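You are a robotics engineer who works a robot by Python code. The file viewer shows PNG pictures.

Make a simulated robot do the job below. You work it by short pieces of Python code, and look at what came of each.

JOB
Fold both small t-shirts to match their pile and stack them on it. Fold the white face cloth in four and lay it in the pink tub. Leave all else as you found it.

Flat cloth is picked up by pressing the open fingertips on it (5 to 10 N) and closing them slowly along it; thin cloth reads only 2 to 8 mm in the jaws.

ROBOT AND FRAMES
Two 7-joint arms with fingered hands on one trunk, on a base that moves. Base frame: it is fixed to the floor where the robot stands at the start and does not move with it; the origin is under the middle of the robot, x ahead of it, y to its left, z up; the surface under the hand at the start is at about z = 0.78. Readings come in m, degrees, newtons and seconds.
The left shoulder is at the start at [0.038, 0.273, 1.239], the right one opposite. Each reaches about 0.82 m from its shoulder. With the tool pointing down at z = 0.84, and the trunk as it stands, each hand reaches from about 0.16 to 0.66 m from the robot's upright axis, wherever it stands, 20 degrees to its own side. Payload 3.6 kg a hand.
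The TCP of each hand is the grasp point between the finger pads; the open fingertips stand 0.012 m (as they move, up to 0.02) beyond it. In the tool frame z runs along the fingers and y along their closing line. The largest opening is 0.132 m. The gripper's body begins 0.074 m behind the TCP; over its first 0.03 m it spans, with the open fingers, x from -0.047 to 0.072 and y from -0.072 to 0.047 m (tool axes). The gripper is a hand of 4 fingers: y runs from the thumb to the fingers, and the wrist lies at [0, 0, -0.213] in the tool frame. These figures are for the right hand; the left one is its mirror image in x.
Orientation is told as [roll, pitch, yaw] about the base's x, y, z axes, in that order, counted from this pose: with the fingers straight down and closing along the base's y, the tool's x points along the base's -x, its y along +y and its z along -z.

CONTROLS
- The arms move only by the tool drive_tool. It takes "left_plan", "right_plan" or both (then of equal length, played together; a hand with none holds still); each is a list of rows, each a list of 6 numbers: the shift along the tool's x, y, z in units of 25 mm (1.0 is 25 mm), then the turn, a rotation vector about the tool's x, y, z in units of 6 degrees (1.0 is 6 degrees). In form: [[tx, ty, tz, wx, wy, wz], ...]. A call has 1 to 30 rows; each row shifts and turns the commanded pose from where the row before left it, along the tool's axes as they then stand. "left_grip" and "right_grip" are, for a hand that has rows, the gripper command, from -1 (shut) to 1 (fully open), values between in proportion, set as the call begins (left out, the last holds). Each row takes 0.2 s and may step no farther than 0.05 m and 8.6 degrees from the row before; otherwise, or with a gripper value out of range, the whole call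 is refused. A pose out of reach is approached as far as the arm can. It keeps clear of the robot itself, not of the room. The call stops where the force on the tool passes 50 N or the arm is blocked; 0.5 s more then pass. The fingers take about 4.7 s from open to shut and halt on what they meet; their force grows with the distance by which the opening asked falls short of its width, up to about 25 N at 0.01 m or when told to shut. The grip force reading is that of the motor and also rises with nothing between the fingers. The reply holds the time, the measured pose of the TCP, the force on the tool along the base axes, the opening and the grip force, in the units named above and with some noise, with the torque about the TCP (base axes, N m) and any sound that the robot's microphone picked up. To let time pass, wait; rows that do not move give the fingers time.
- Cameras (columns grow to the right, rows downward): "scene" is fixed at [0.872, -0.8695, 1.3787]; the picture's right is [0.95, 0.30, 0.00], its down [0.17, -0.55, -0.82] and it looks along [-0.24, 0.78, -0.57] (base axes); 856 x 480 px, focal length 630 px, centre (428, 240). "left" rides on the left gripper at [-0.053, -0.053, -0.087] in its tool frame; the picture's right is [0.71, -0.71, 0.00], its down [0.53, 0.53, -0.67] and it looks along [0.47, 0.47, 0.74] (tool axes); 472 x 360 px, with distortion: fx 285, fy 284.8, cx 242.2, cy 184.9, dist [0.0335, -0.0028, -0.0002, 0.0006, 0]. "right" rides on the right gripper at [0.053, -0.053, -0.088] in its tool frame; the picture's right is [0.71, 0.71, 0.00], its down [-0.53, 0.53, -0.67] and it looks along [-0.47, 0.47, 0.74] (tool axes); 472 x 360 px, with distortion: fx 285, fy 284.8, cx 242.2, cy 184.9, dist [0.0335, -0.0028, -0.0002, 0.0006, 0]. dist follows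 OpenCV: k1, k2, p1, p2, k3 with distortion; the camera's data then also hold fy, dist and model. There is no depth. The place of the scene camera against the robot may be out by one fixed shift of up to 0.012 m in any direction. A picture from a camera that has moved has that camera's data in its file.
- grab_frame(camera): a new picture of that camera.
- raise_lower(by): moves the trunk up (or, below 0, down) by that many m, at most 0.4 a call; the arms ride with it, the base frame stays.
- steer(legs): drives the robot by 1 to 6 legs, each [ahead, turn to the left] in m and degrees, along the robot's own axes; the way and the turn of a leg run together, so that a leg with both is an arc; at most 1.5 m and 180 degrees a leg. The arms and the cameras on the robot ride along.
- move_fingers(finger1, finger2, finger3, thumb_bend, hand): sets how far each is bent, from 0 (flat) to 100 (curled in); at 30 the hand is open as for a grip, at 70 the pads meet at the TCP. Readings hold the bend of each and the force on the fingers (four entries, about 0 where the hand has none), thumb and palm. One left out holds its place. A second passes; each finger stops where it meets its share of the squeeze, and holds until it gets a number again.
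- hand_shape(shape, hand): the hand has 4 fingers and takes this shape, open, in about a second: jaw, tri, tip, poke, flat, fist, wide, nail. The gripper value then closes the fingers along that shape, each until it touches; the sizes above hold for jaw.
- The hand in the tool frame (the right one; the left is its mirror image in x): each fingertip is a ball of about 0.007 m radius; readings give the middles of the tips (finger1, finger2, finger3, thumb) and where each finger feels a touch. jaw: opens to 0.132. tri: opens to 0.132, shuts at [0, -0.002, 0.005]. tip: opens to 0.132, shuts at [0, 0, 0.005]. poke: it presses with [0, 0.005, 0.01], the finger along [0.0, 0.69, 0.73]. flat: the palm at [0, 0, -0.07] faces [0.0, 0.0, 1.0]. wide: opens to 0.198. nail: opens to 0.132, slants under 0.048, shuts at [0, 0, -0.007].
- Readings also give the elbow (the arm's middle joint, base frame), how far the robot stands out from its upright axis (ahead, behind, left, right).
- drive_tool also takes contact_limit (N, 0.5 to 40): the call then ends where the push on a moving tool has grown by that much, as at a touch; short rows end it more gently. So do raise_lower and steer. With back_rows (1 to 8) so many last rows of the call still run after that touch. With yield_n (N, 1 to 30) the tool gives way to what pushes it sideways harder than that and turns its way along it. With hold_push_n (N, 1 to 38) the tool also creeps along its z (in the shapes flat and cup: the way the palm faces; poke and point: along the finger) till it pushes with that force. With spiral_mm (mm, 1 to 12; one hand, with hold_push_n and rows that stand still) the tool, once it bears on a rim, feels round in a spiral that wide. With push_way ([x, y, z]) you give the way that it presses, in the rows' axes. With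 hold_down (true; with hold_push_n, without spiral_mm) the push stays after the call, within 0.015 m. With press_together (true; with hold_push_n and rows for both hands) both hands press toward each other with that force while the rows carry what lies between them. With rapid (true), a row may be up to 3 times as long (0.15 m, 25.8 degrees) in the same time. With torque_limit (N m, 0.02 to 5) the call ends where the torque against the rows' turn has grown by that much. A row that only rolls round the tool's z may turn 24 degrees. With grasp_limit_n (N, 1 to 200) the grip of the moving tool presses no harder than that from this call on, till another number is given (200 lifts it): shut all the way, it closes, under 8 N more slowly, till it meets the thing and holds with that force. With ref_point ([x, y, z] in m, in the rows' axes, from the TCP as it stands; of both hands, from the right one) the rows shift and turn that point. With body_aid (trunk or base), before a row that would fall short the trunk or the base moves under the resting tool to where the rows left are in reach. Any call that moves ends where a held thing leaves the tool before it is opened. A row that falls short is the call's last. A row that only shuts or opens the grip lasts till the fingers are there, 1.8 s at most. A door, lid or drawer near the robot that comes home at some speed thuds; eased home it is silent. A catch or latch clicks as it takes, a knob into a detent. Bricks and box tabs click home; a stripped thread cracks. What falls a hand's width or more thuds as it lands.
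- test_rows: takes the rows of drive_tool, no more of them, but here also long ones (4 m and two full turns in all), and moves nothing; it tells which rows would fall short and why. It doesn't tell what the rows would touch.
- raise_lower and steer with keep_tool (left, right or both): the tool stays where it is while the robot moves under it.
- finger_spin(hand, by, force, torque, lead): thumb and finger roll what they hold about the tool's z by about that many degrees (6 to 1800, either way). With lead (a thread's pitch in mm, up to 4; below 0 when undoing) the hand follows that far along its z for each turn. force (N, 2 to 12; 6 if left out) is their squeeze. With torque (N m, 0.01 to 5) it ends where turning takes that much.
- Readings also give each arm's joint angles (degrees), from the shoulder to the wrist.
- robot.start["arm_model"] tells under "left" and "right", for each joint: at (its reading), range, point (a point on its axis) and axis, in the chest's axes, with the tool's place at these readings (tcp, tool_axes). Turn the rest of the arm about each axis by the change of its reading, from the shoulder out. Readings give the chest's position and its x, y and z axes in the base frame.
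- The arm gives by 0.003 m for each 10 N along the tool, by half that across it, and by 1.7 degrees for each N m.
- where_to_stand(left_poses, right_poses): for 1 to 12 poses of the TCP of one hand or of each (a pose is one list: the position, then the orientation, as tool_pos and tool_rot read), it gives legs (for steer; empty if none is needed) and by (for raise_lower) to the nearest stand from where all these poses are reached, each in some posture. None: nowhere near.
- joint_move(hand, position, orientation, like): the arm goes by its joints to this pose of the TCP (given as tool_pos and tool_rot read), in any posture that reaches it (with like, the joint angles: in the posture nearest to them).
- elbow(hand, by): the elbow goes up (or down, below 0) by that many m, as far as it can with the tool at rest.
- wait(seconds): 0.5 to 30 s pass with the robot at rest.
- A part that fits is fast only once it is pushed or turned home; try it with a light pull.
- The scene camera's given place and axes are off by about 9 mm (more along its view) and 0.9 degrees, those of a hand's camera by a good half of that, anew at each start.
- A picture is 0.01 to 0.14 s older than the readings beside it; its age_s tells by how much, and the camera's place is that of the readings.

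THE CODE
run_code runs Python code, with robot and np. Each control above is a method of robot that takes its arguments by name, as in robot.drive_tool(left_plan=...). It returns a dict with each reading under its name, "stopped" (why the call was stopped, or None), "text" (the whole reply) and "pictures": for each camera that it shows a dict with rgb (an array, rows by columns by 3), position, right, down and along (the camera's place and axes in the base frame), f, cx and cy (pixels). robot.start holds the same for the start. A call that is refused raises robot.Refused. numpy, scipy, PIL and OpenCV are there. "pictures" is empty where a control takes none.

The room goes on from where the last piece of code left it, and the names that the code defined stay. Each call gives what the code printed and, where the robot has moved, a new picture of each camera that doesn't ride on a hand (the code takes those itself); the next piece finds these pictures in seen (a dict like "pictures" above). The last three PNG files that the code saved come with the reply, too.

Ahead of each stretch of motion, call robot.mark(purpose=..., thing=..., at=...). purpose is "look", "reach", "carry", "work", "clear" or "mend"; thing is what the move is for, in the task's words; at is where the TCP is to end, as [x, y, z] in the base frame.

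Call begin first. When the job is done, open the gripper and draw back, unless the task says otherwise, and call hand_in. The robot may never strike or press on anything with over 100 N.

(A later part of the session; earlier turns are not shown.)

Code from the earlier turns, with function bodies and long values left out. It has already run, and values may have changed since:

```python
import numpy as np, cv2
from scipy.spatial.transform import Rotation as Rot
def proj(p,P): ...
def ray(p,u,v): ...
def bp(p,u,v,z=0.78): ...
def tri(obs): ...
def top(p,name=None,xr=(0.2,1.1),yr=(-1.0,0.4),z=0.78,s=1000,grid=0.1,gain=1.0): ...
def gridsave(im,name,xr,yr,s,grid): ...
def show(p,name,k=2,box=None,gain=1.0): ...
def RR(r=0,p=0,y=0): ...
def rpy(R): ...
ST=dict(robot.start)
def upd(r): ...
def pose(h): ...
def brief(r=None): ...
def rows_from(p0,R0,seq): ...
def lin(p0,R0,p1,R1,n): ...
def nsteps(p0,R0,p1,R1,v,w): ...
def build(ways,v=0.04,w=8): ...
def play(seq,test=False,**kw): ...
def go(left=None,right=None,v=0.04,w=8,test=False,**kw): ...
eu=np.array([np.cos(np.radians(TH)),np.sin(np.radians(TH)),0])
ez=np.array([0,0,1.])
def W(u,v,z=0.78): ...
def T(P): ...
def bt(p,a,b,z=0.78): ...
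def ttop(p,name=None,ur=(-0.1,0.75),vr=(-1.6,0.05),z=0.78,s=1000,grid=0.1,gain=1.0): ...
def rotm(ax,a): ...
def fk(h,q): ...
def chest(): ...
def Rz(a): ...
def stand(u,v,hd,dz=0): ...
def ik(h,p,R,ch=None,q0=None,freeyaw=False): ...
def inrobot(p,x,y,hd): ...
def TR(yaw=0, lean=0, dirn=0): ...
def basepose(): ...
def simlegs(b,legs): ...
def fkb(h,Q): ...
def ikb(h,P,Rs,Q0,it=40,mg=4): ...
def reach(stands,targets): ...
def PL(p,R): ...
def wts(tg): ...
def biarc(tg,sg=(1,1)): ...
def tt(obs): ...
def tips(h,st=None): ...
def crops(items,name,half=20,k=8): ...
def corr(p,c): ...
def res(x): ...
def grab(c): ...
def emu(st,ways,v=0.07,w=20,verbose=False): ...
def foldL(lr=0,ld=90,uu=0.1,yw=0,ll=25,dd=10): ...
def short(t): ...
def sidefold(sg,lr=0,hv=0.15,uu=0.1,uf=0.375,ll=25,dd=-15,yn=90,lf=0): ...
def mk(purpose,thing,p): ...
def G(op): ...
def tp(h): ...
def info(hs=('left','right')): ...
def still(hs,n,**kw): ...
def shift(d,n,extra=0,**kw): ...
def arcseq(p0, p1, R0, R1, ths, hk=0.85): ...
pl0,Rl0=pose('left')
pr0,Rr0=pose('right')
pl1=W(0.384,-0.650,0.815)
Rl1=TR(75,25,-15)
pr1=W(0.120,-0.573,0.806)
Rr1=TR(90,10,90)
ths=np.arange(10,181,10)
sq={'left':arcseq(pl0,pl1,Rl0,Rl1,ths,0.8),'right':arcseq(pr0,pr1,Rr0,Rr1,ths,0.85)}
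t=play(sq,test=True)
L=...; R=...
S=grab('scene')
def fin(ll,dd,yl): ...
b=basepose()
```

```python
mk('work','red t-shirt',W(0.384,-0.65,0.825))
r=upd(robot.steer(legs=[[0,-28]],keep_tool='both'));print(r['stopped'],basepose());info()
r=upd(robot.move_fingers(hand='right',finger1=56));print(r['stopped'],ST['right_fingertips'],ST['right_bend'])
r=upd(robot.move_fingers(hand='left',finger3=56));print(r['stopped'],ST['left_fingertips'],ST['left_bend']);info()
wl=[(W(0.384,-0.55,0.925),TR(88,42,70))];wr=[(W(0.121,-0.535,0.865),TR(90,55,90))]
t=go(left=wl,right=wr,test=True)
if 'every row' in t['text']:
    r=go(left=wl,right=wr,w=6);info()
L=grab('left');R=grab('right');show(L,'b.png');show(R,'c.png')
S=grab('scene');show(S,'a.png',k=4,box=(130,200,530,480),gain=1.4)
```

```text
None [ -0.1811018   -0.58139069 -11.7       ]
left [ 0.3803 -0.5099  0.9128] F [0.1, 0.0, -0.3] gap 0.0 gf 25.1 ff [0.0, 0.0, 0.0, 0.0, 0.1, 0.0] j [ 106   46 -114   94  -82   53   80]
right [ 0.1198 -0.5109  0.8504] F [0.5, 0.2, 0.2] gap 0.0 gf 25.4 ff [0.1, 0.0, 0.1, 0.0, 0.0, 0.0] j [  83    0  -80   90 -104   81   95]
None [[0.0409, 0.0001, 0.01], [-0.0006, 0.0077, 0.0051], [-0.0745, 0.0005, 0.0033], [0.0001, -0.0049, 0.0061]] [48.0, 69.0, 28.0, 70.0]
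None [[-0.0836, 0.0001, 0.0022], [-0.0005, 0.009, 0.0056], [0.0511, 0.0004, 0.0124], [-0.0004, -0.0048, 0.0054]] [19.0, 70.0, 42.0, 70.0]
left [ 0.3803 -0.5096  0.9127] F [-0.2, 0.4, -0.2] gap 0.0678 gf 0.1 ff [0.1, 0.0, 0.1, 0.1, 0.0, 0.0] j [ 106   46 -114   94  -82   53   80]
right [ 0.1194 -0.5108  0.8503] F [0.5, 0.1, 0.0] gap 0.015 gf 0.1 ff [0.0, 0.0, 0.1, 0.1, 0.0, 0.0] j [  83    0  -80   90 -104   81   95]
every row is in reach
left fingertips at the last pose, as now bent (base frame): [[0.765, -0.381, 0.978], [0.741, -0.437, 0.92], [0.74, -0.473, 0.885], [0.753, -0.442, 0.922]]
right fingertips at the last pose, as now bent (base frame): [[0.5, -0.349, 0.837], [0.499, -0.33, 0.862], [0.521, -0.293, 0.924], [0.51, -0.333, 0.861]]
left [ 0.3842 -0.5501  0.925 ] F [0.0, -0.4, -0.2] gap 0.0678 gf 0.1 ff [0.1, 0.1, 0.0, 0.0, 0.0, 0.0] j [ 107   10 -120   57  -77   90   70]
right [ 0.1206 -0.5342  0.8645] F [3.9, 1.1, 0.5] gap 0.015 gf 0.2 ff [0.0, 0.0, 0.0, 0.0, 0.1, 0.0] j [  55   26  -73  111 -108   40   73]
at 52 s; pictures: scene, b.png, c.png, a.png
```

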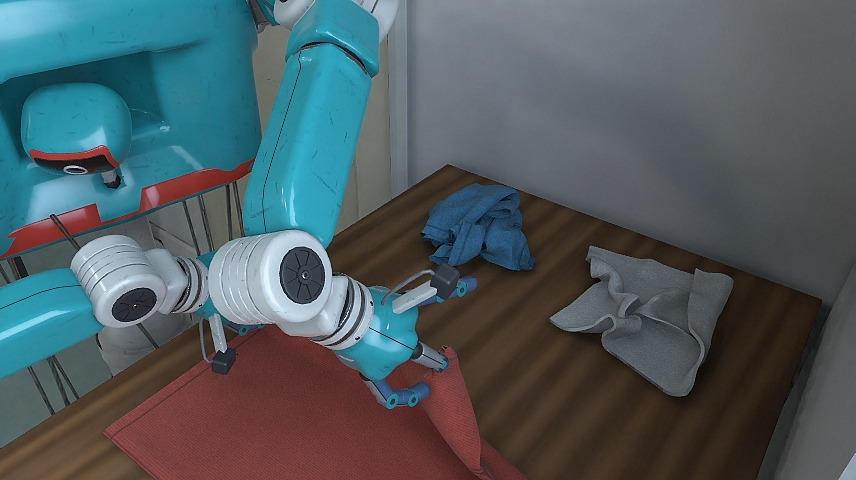

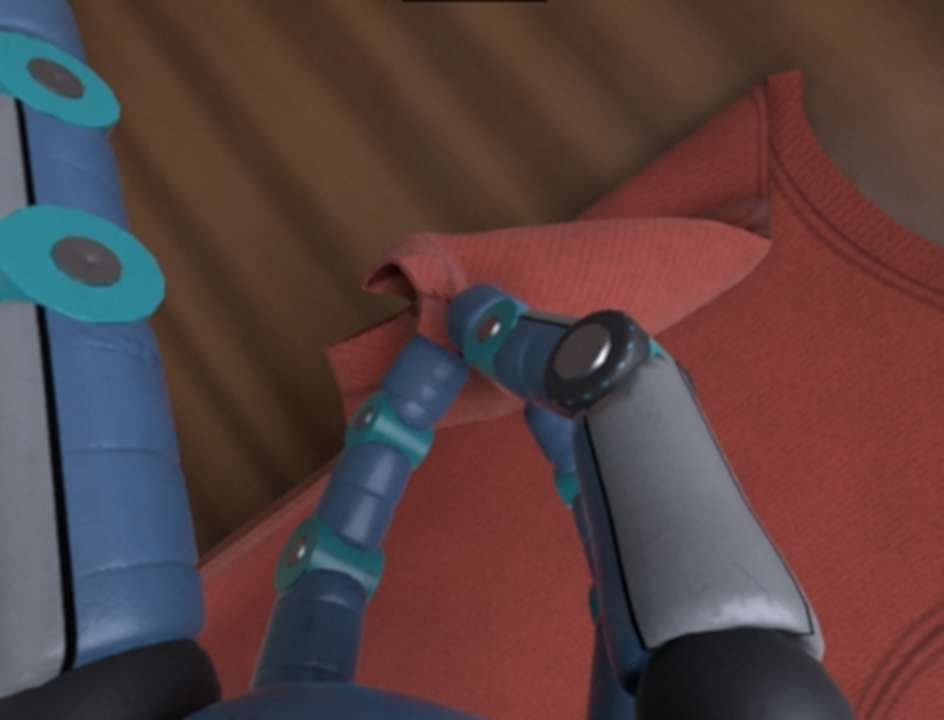

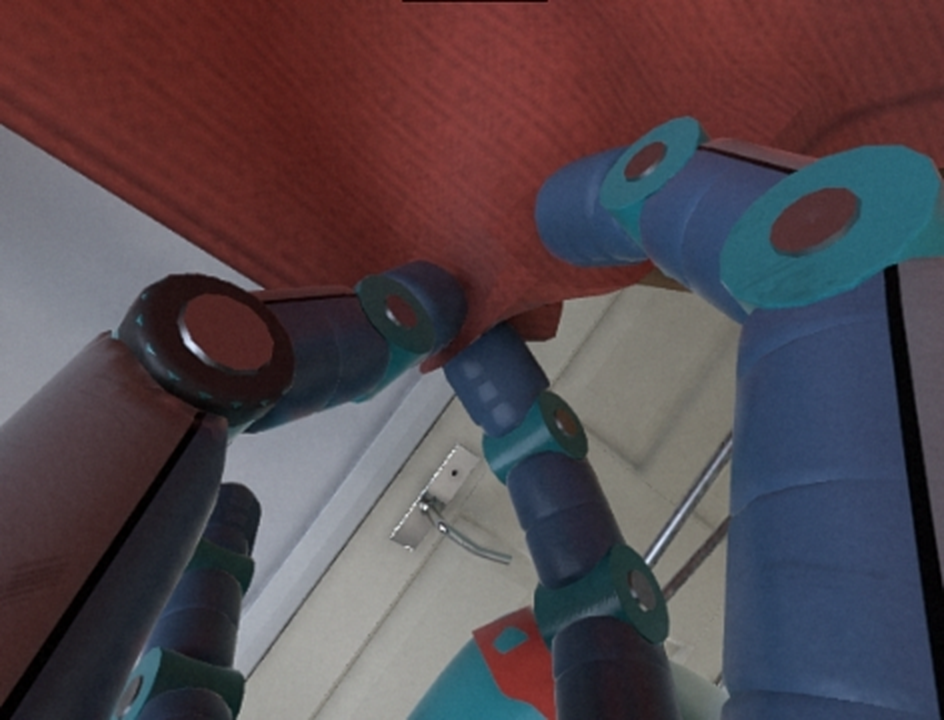

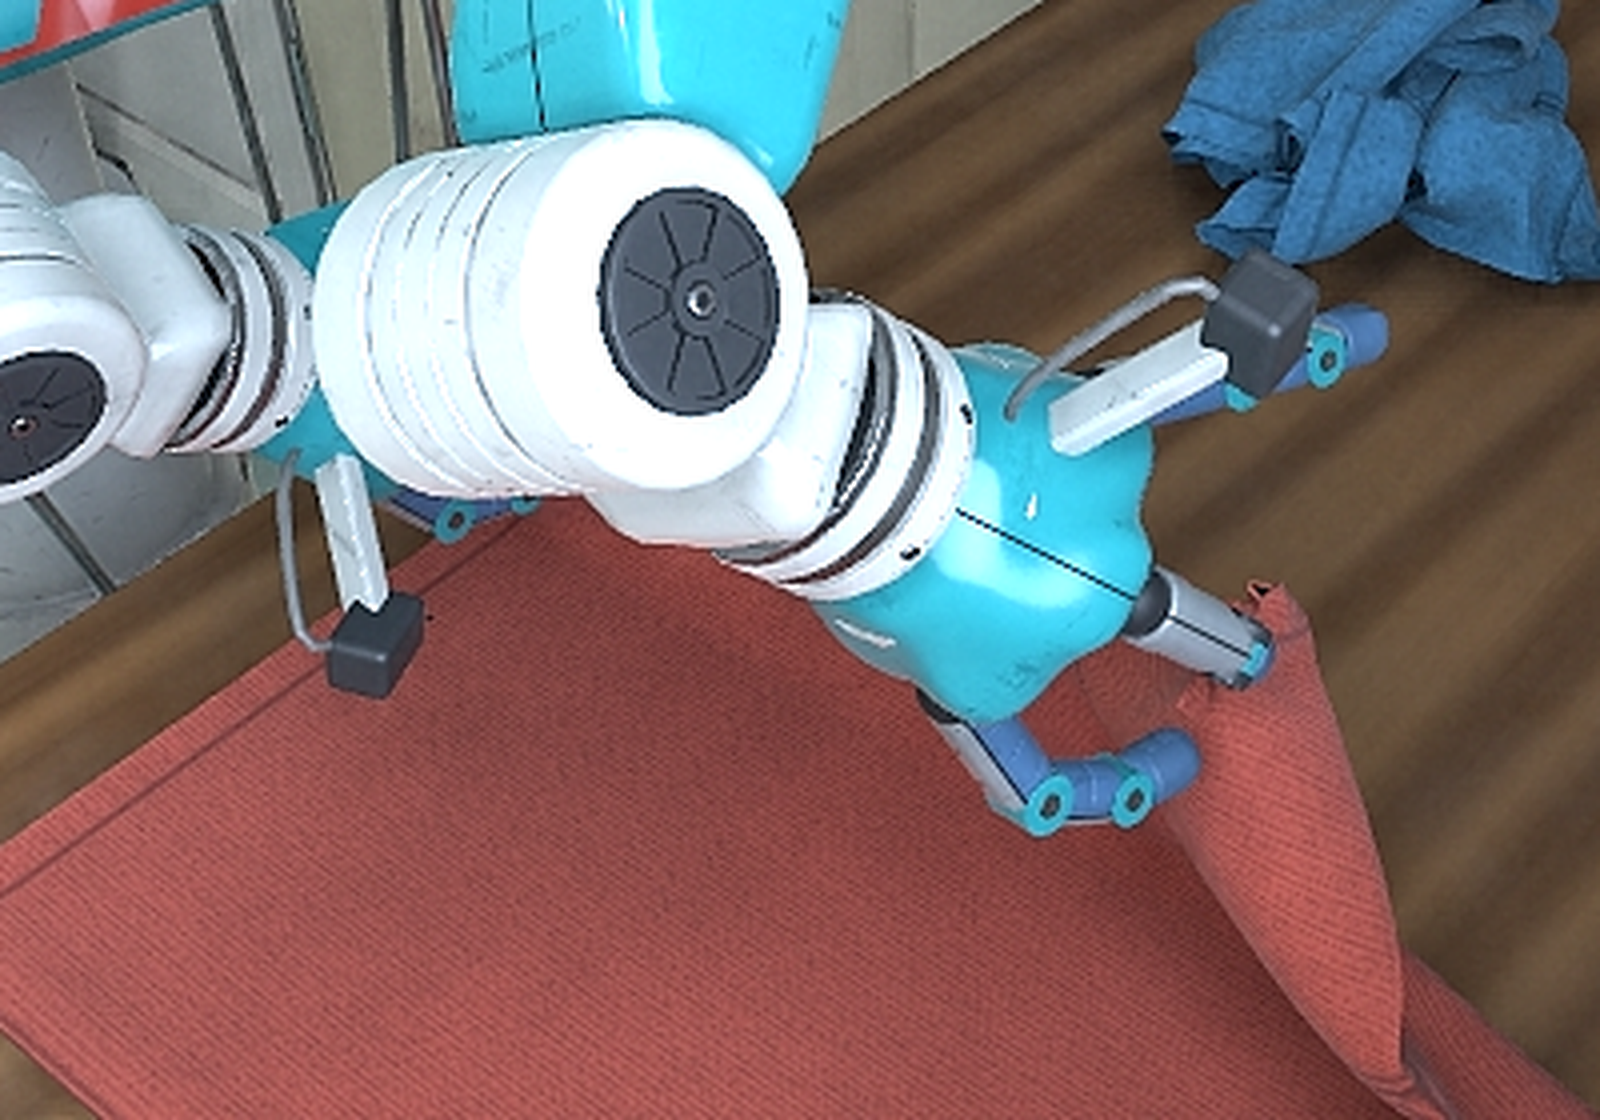

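```python
print(ST['left_fingertips'],ST['right_fingertips'])
wl=[(W(0.384,-0.61,0.885),TR(85,40,60)),(W(0.384,-0.65,0.84),TR(82,36,45))];wr=[(W(0.121,-0.56,0.85),TR(90,55,90)),(W(0.12,-0.58,0.835),TR(90,55,90))]
t=go(left=wl,right=wr,test=True)
if 'every row' in t['text']:
    r=go(left=wl,right=wr,v=0.02,w=6);info()
L=grab('left');R=grab('right');show(L,'b.png');show(R,'c.png')
S=grab('scene');show(S,'a.png',k=4,box=(130,200,530,480),gain=1.4)
```

```text
[[-0.0836, 0.0001, 0.0022], [0.0004, 0.007, 0.0038], [0.0301, -0.0001, 0.0057], [-0.0004, -0.0048, 0.0054]] [[0.0302, -0.0002, 0.005], [-0.0006, 0.0077, 0.0051], [-0.0745, 0.0005, 0.0033], [-0.0006, -0.0047, 0.0062]]
every row is in reach
left fingertips at the last pose, as now bent (base frame): [[0.739, -0.468, 0.879], [0.707, -0.531, 0.835], [0.704, -0.559, 0.822], [0.718, -0.537, 0.838]]
right fingertips at the last pose, as now bent (base frame): [[0.484, -0.391, 0.808], [0.483, -0.372, 0.832], [0.505, -0.336, 0.895], [0.495, -0.376, 0.832]]
left [ 0.3833 -0.6505  0.8408] F [0.0, 0.1, -0.3] gap 0.0678 gf 0.0 ff [0.1, 0.1, 0.1, 0.0, 0.1, 0.0] j [  94   -2 -108   43  -98   82   71]
right [ 0.1203 -0.5805  0.835 ] F [3.9, 0.9, 0.8] gap 0.015 gf 0.0 ff [0.0, 0.0, 0.0, 0.0, 0.1, 0.0] j [  51   34  -75  112 -102   36   62]
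at 55 s; pictures: scene, b.png, c.png, a.png
```

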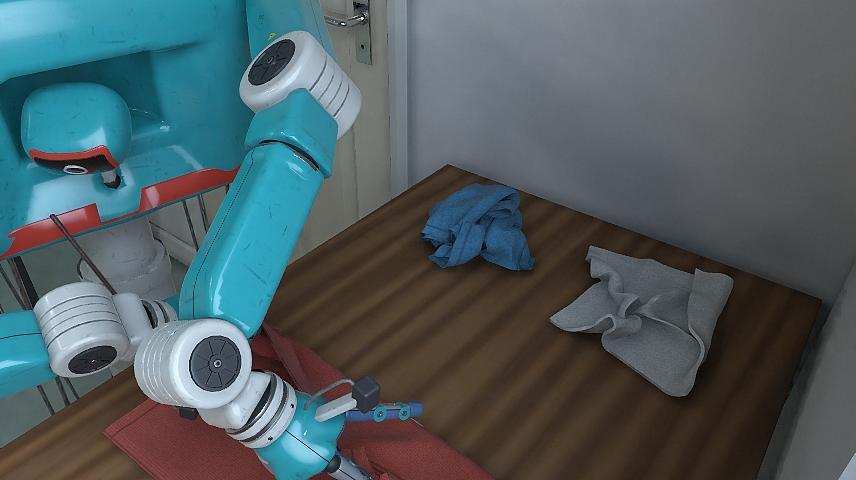

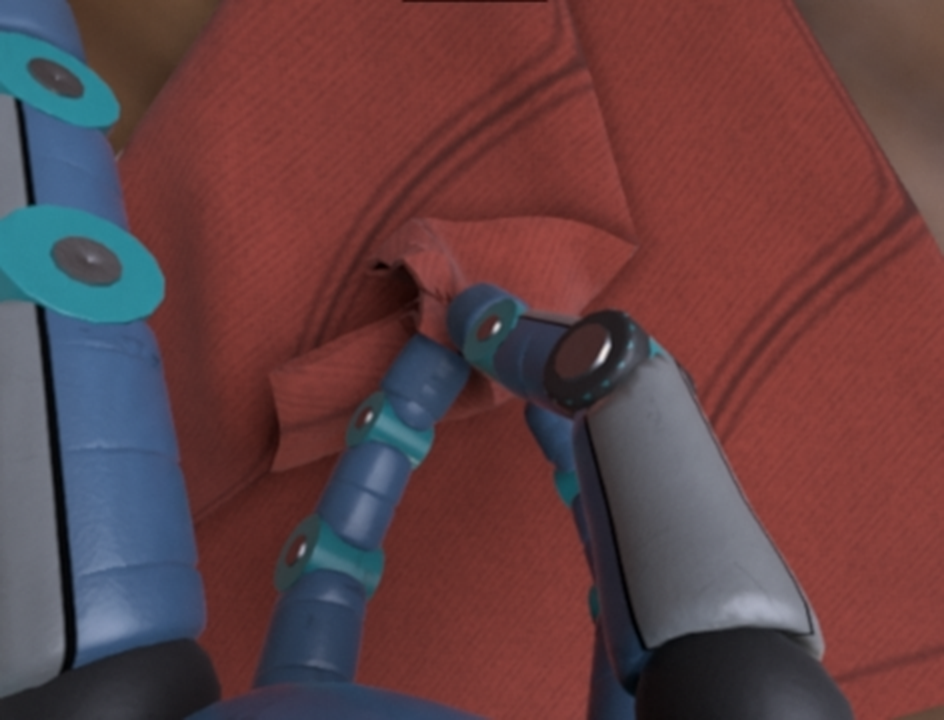

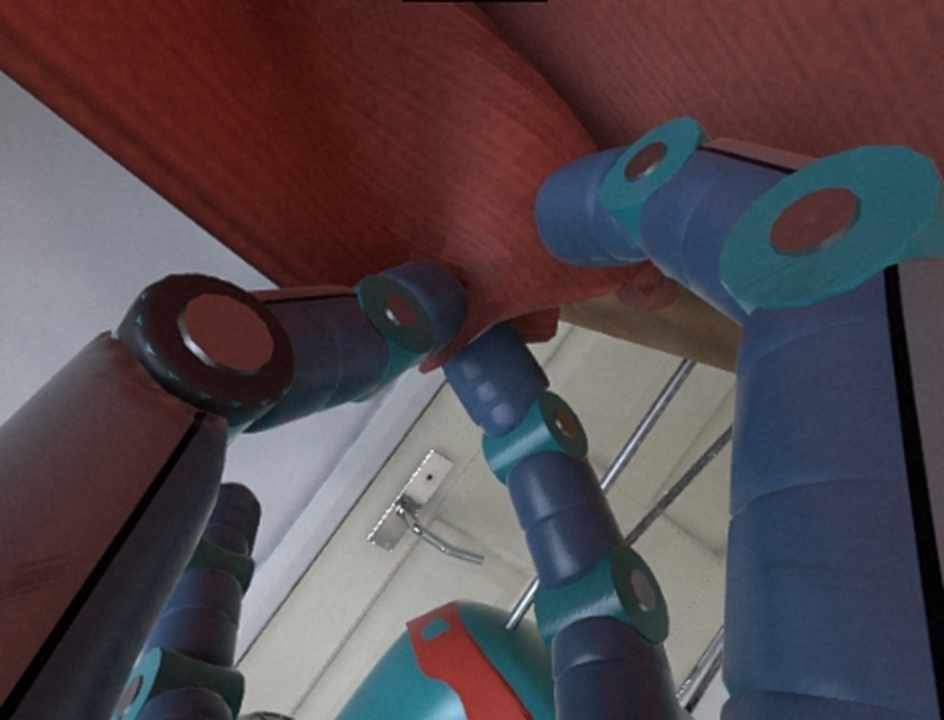

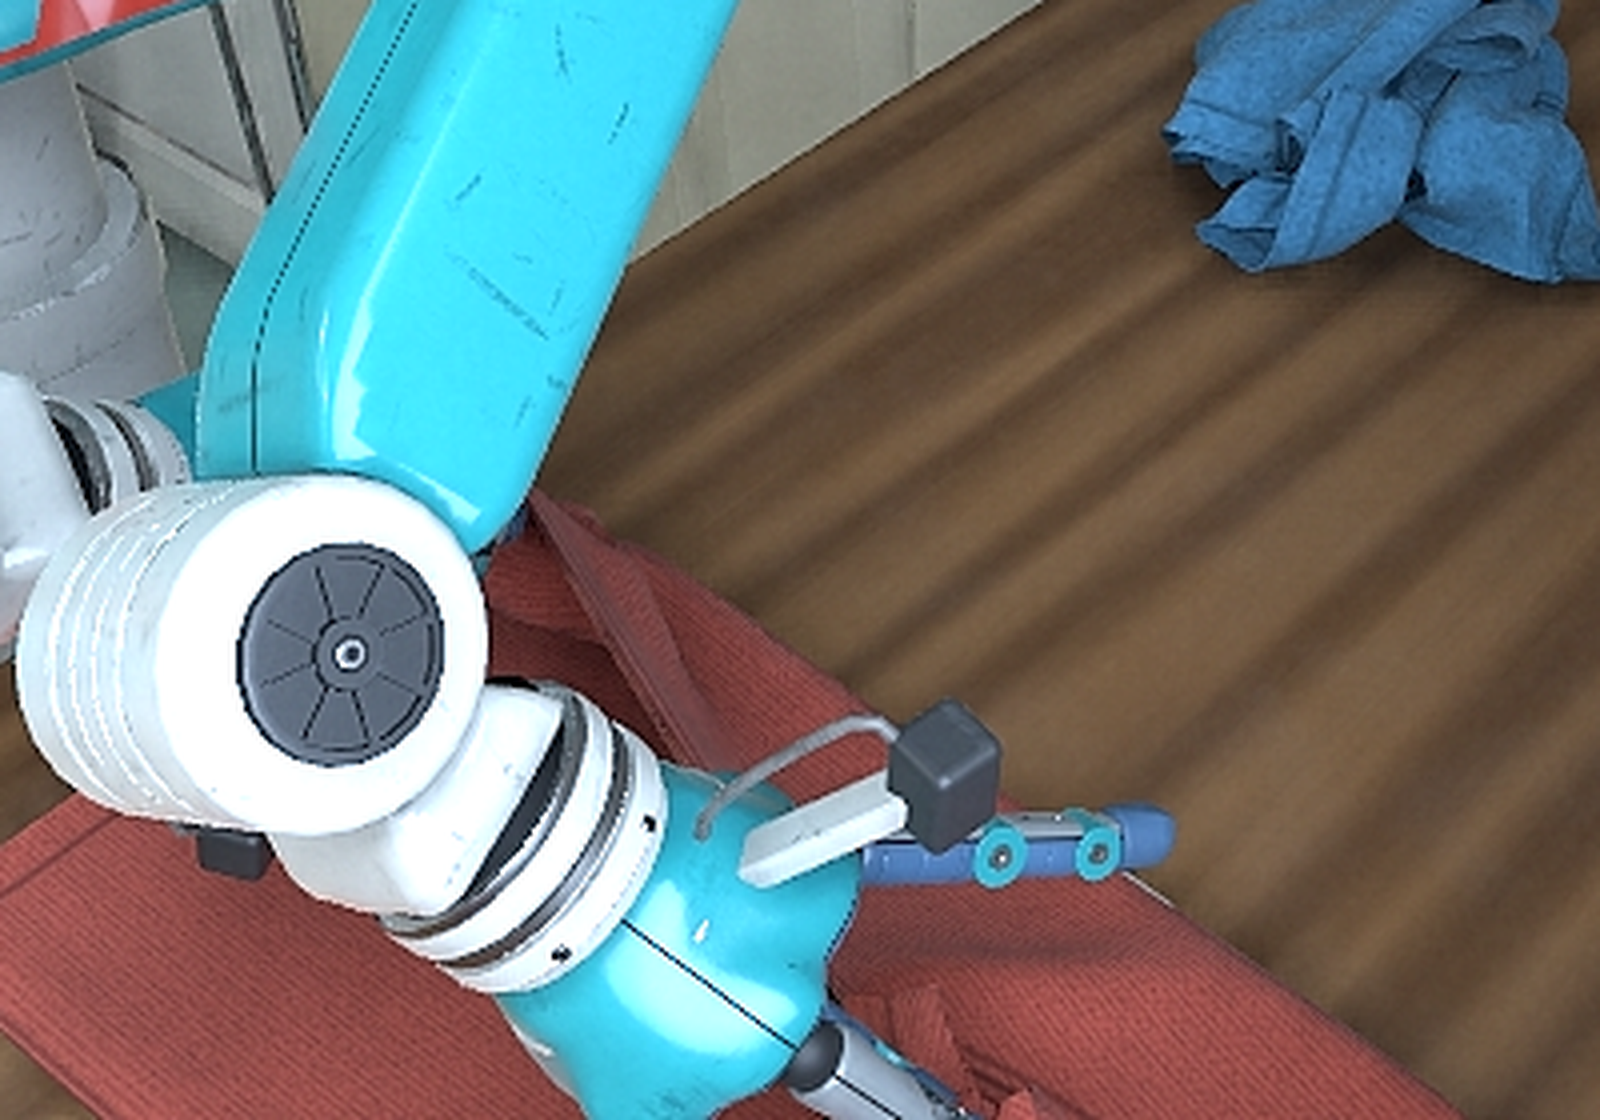

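```python
ttop(S,'a.png',ur=(0,0.6),vr=(-0.9,-0.35),z=0.788,s=1800,gain=1.4,grid=0.05)
ttop(L,'b.png',ur=(0,0.6),vr=(-0.9,-0.35),z=0.786,s=1800,gain=1.2,grid=0.05)
```

```text
at 55 s; pictures: a.png, b.png
```

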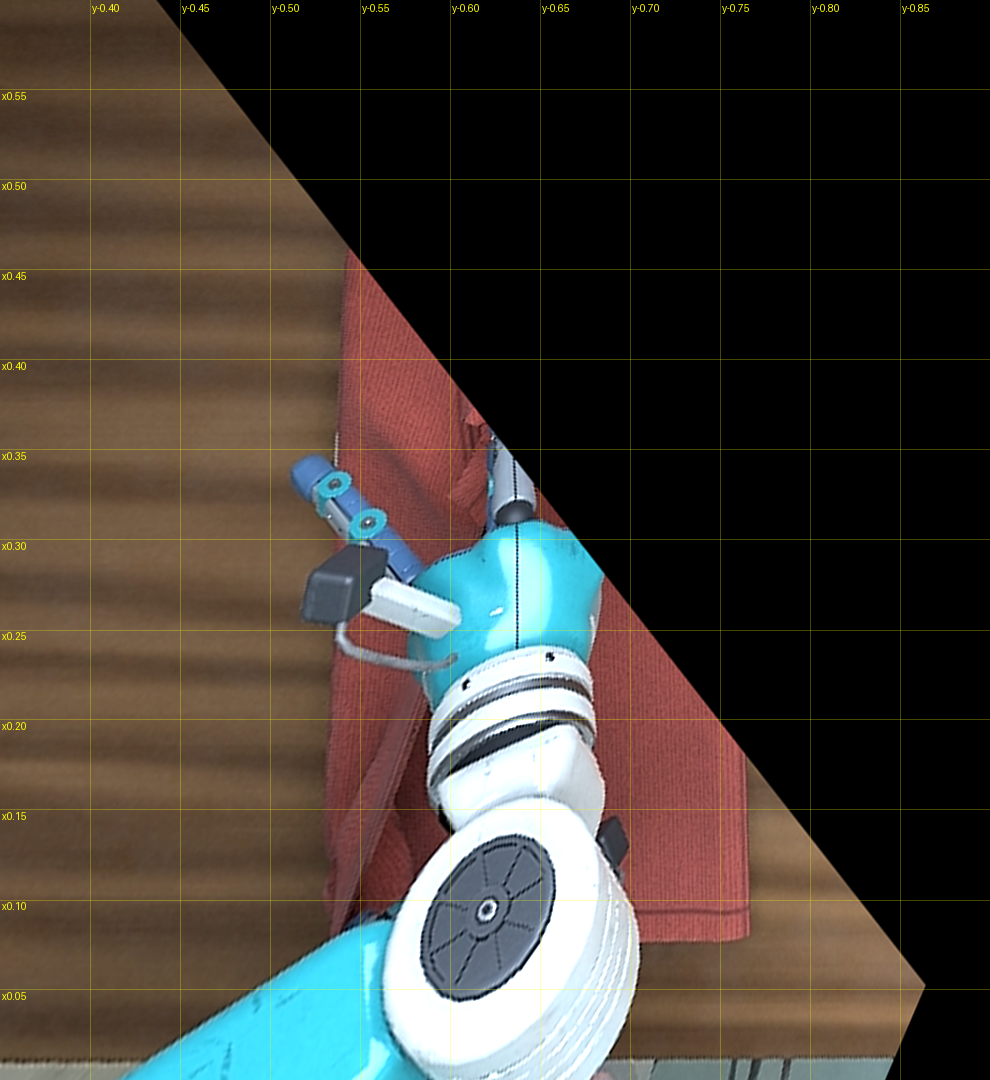

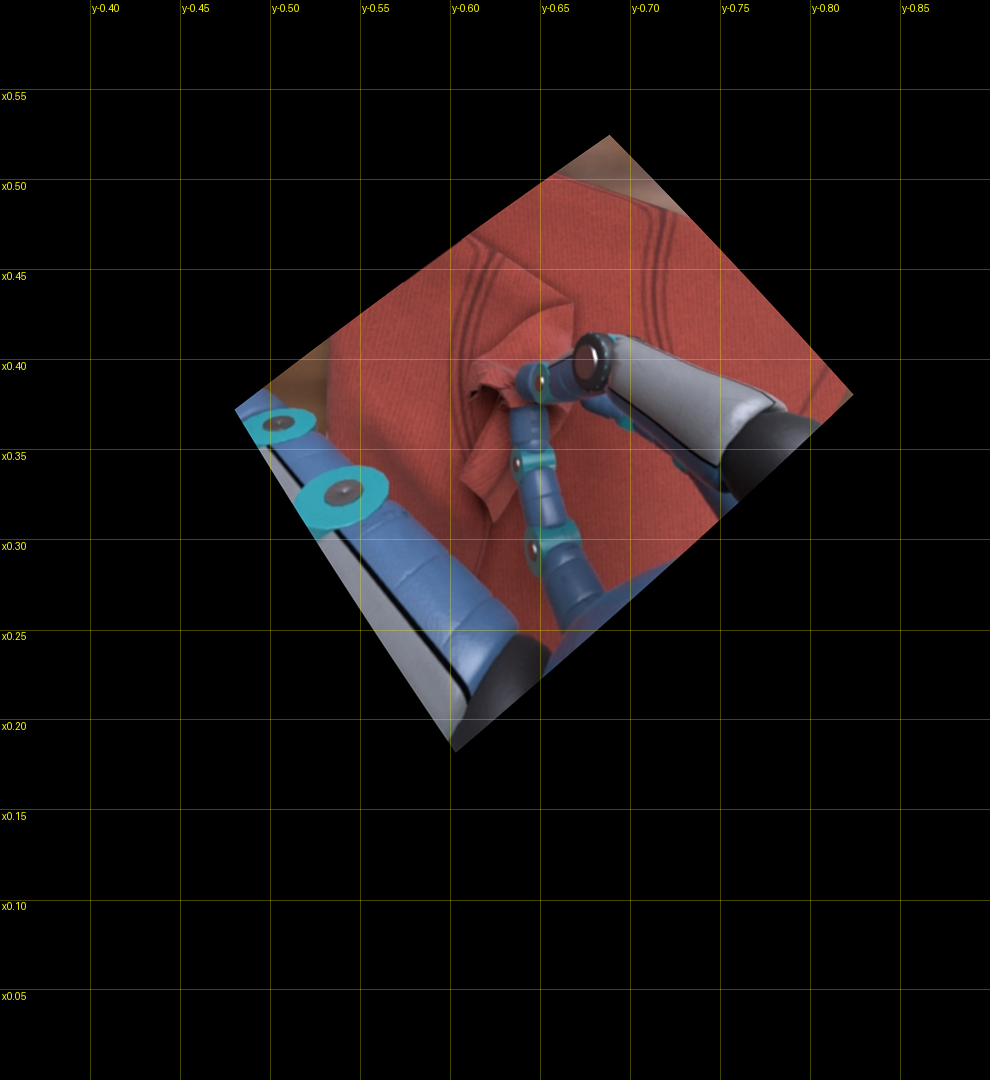

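```python
mk('mend','red t-shirt',W(0.384,-0.605,0.83))
wl=[(W(0.384,-0.58,0.905),TR(86,42,65)),(W(0.384,-0.52,0.92),TR(88,42,72)),(W(0.384,-0.475,0.89),TR(88,42,75))]
wr=[(W(0.12,-0.54,0.862),None),(W(0.12,-0.50,0.866),None),(W(0.12,-0.475,0.846),None)]
t=go(left=wl,right=wr,test=True)
if 'every row' in t['text']:
    r=go(left=wl,right=wr,v=0.022,w=6);info()
L=grab('left');R=grab('right');show(L,'b.png')
S=grab('scene');show(S,'a.png',k=4,box=(130,200,530,480),gain=1.4)
ttop(L,'c.png',ur=(0,0.6),vr=(-0.9,-0.35),z=0.786,s=1800,gain=1.2,grid=0.05)
```

```text
every row is in reach
left fingertips at the last pose, as now bent (base frame): [[0.792, -0.311, 0.943], [0.768, -0.367, 0.886], [0.768, -0.39, 0.866], [0.779, -0.371, 0.886]]
right fingertips at the last pose, as now bent (base frame): [[0.521, -0.292, 0.819], [0.519, -0.273, 0.844], [0.542, -0.237, 0.906], [0.532, -0.277, 0.843]]
left [ 0.3844 -0.4742  0.8909] F [0.2, 0.1, -0.2] gap 0.0678 gf 0.2 ff [0.0, 0.0, 0.0, 0.0, 0.0, 0.1] j [  97   23 -110   69  -91   95   72]
right [ 0.1208 -0.4745  0.8474] F [3.5, 1.1, 0.6] gap 0.015 gf 0.1 ff [0.0, 0.0, 0.0, 0.0, 0.0, 0.1] j [  55   16  -75  102 -114   39   76]
at 58 s; pictures: scene, b.png, a.png, c.png
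```

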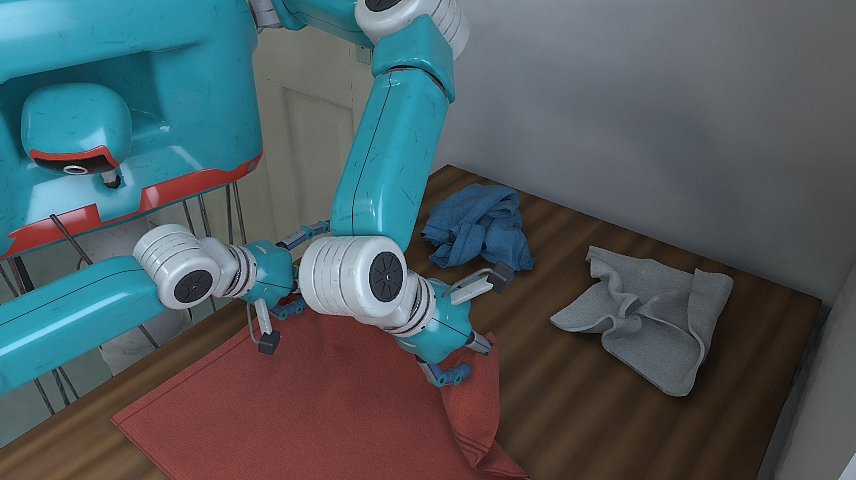

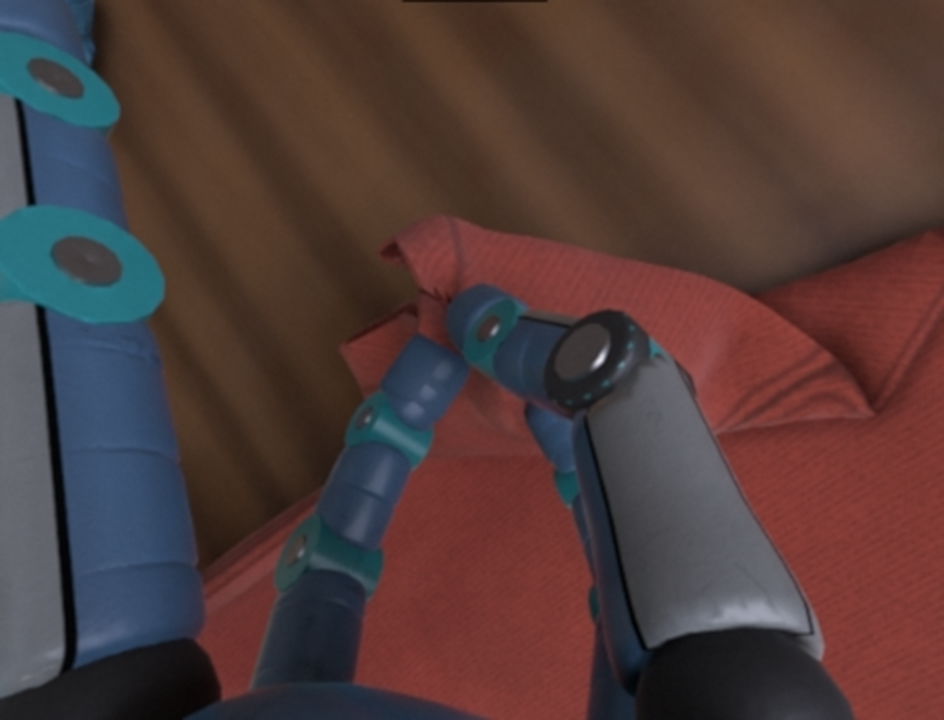

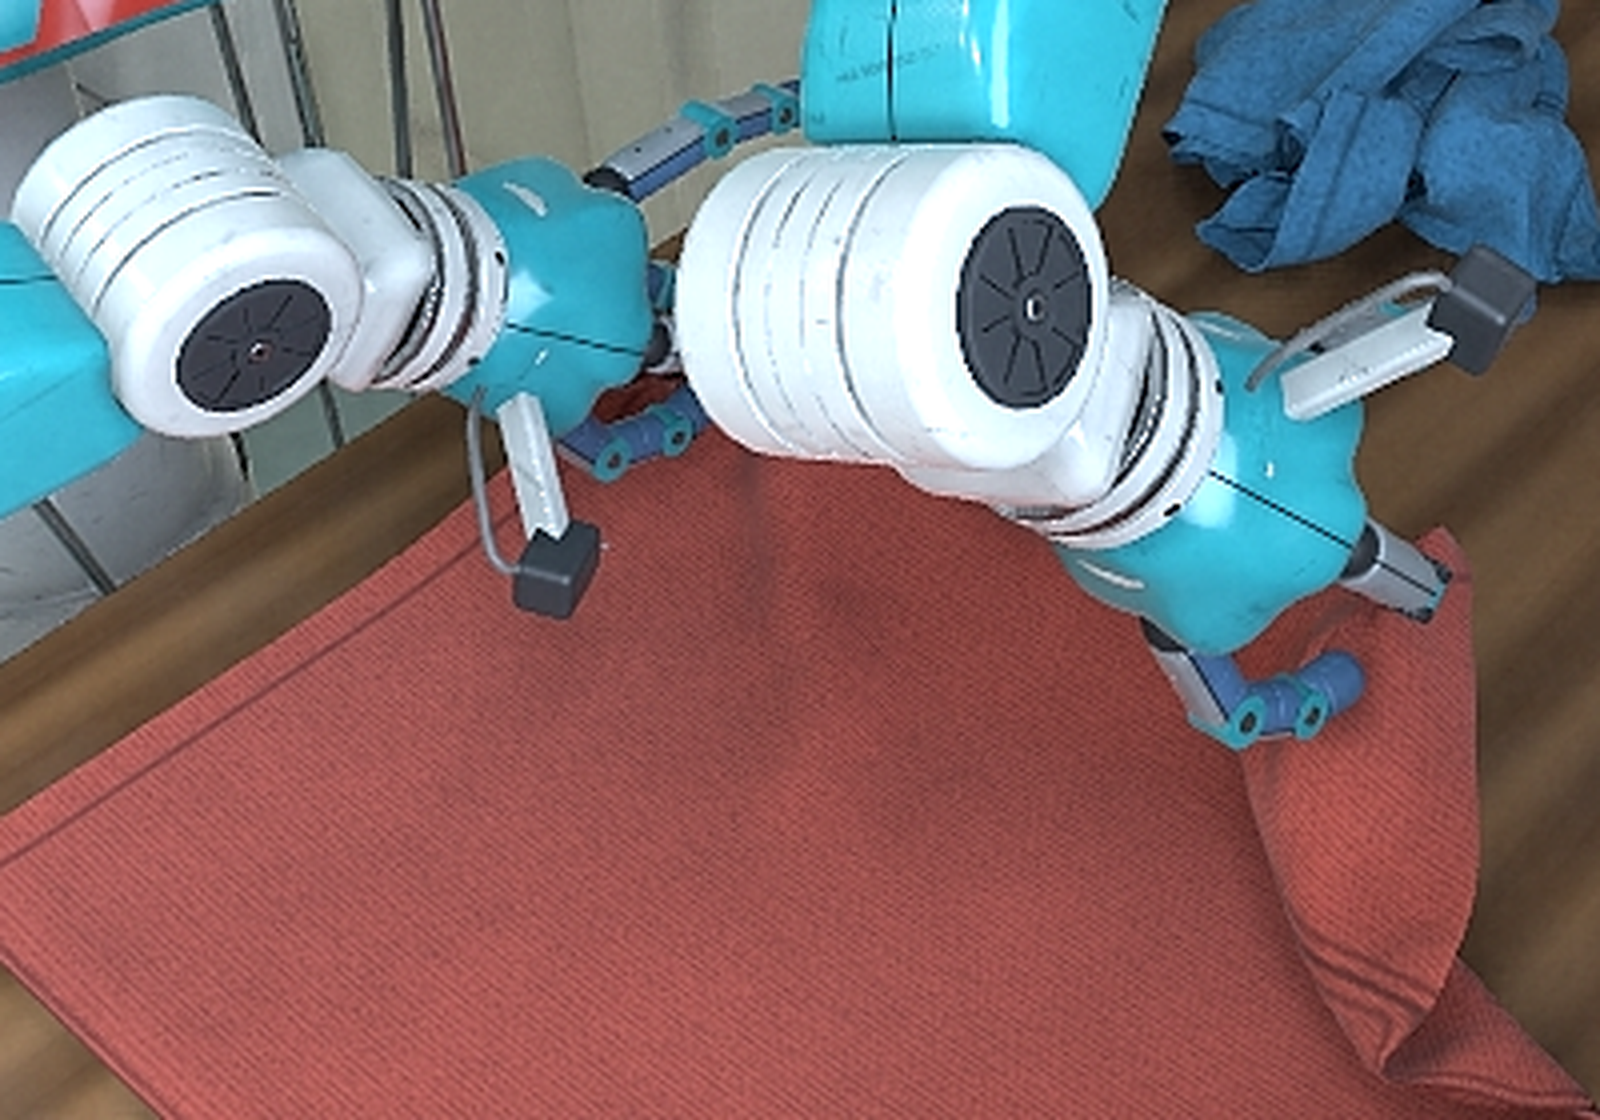

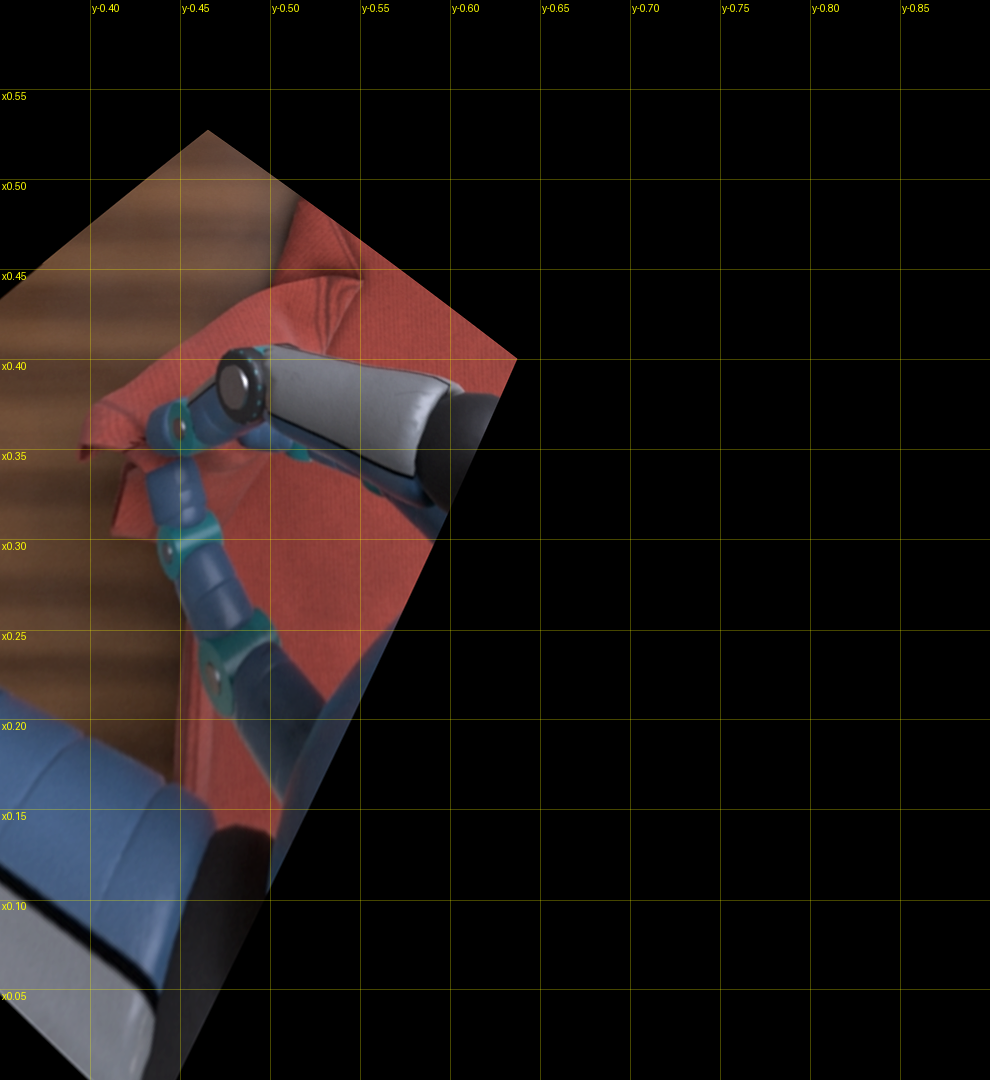

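```python
print(bt(S,111,419,0.783),bt(S,170,479,0.783))
wl=[(W(0.384,-0.52,0.885),TR(88,42,72)),(W(0.384,-0.565,0.862),TR(86,42,65)),(W(0.384,-0.595,0.83),TR(84,42,60))]
wr=[(W(0.12,-0.495,0.845),None),(W(0.12,-0.515,0.838),None),(W(0.12,-0.53,0.83),None)]
t=go(left=wl,right=wr,test=True)
if 'every row' in t['text']:
    r=go(left=wl,right=wr,v=0.018,w=6);info()
L=grab('left');R=grab('right');show(R,'b.png')
S=grab('scene');ttop(S,'a.png',ur=(0,0.6),vr=(-0.9,-0.35),z=0.788,s=1800,gain=1.4,grid=0.05)
ttop(L,'c.png',ur=(0,0.6),vr=(-0.9,-0.35),z=0.786,s=1800,gain=1.2,grid=0.05)
```

```text
[ 0.0663 -0.7488  0.783 ] [ 0.189  -0.7528  0.783 ]
every row is in reach
left fingertips at the last pose, as now bent (base frame): [[0.752, -0.422, 0.879], [0.725, -0.479, 0.824], [0.725, -0.505, 0.807], [0.737, -0.485, 0.826]]
right fingertips at the last pose, as now bent (base frame): [[0.501, -0.344, 0.802], [0.499, -0.325, 0.826], [0.521, -0.288, 0.888], [0.512, -0.329, 0.826]]
left [ 0.3832 -0.5949  0.8296] F [-0.1, 0.1, 0.1] gap 0.0678 gf 0.2 ff [0.0, 0.1, 0.0, 0.1, 0.0, 0.0] j [  91   -1 -111   41  -97   89   68]
right [ 0.1197 -0.531   0.8287] F [4.0, 1.1, 0.7] gap 0.015 gf 0.1 ff [0.1, 0.0, 0.0, 0.0, 0.1, 0.1] j [  53   25  -76  107 -108   36   68]
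at 61 s; pictures: scene, b.png, a.png, c.png
```

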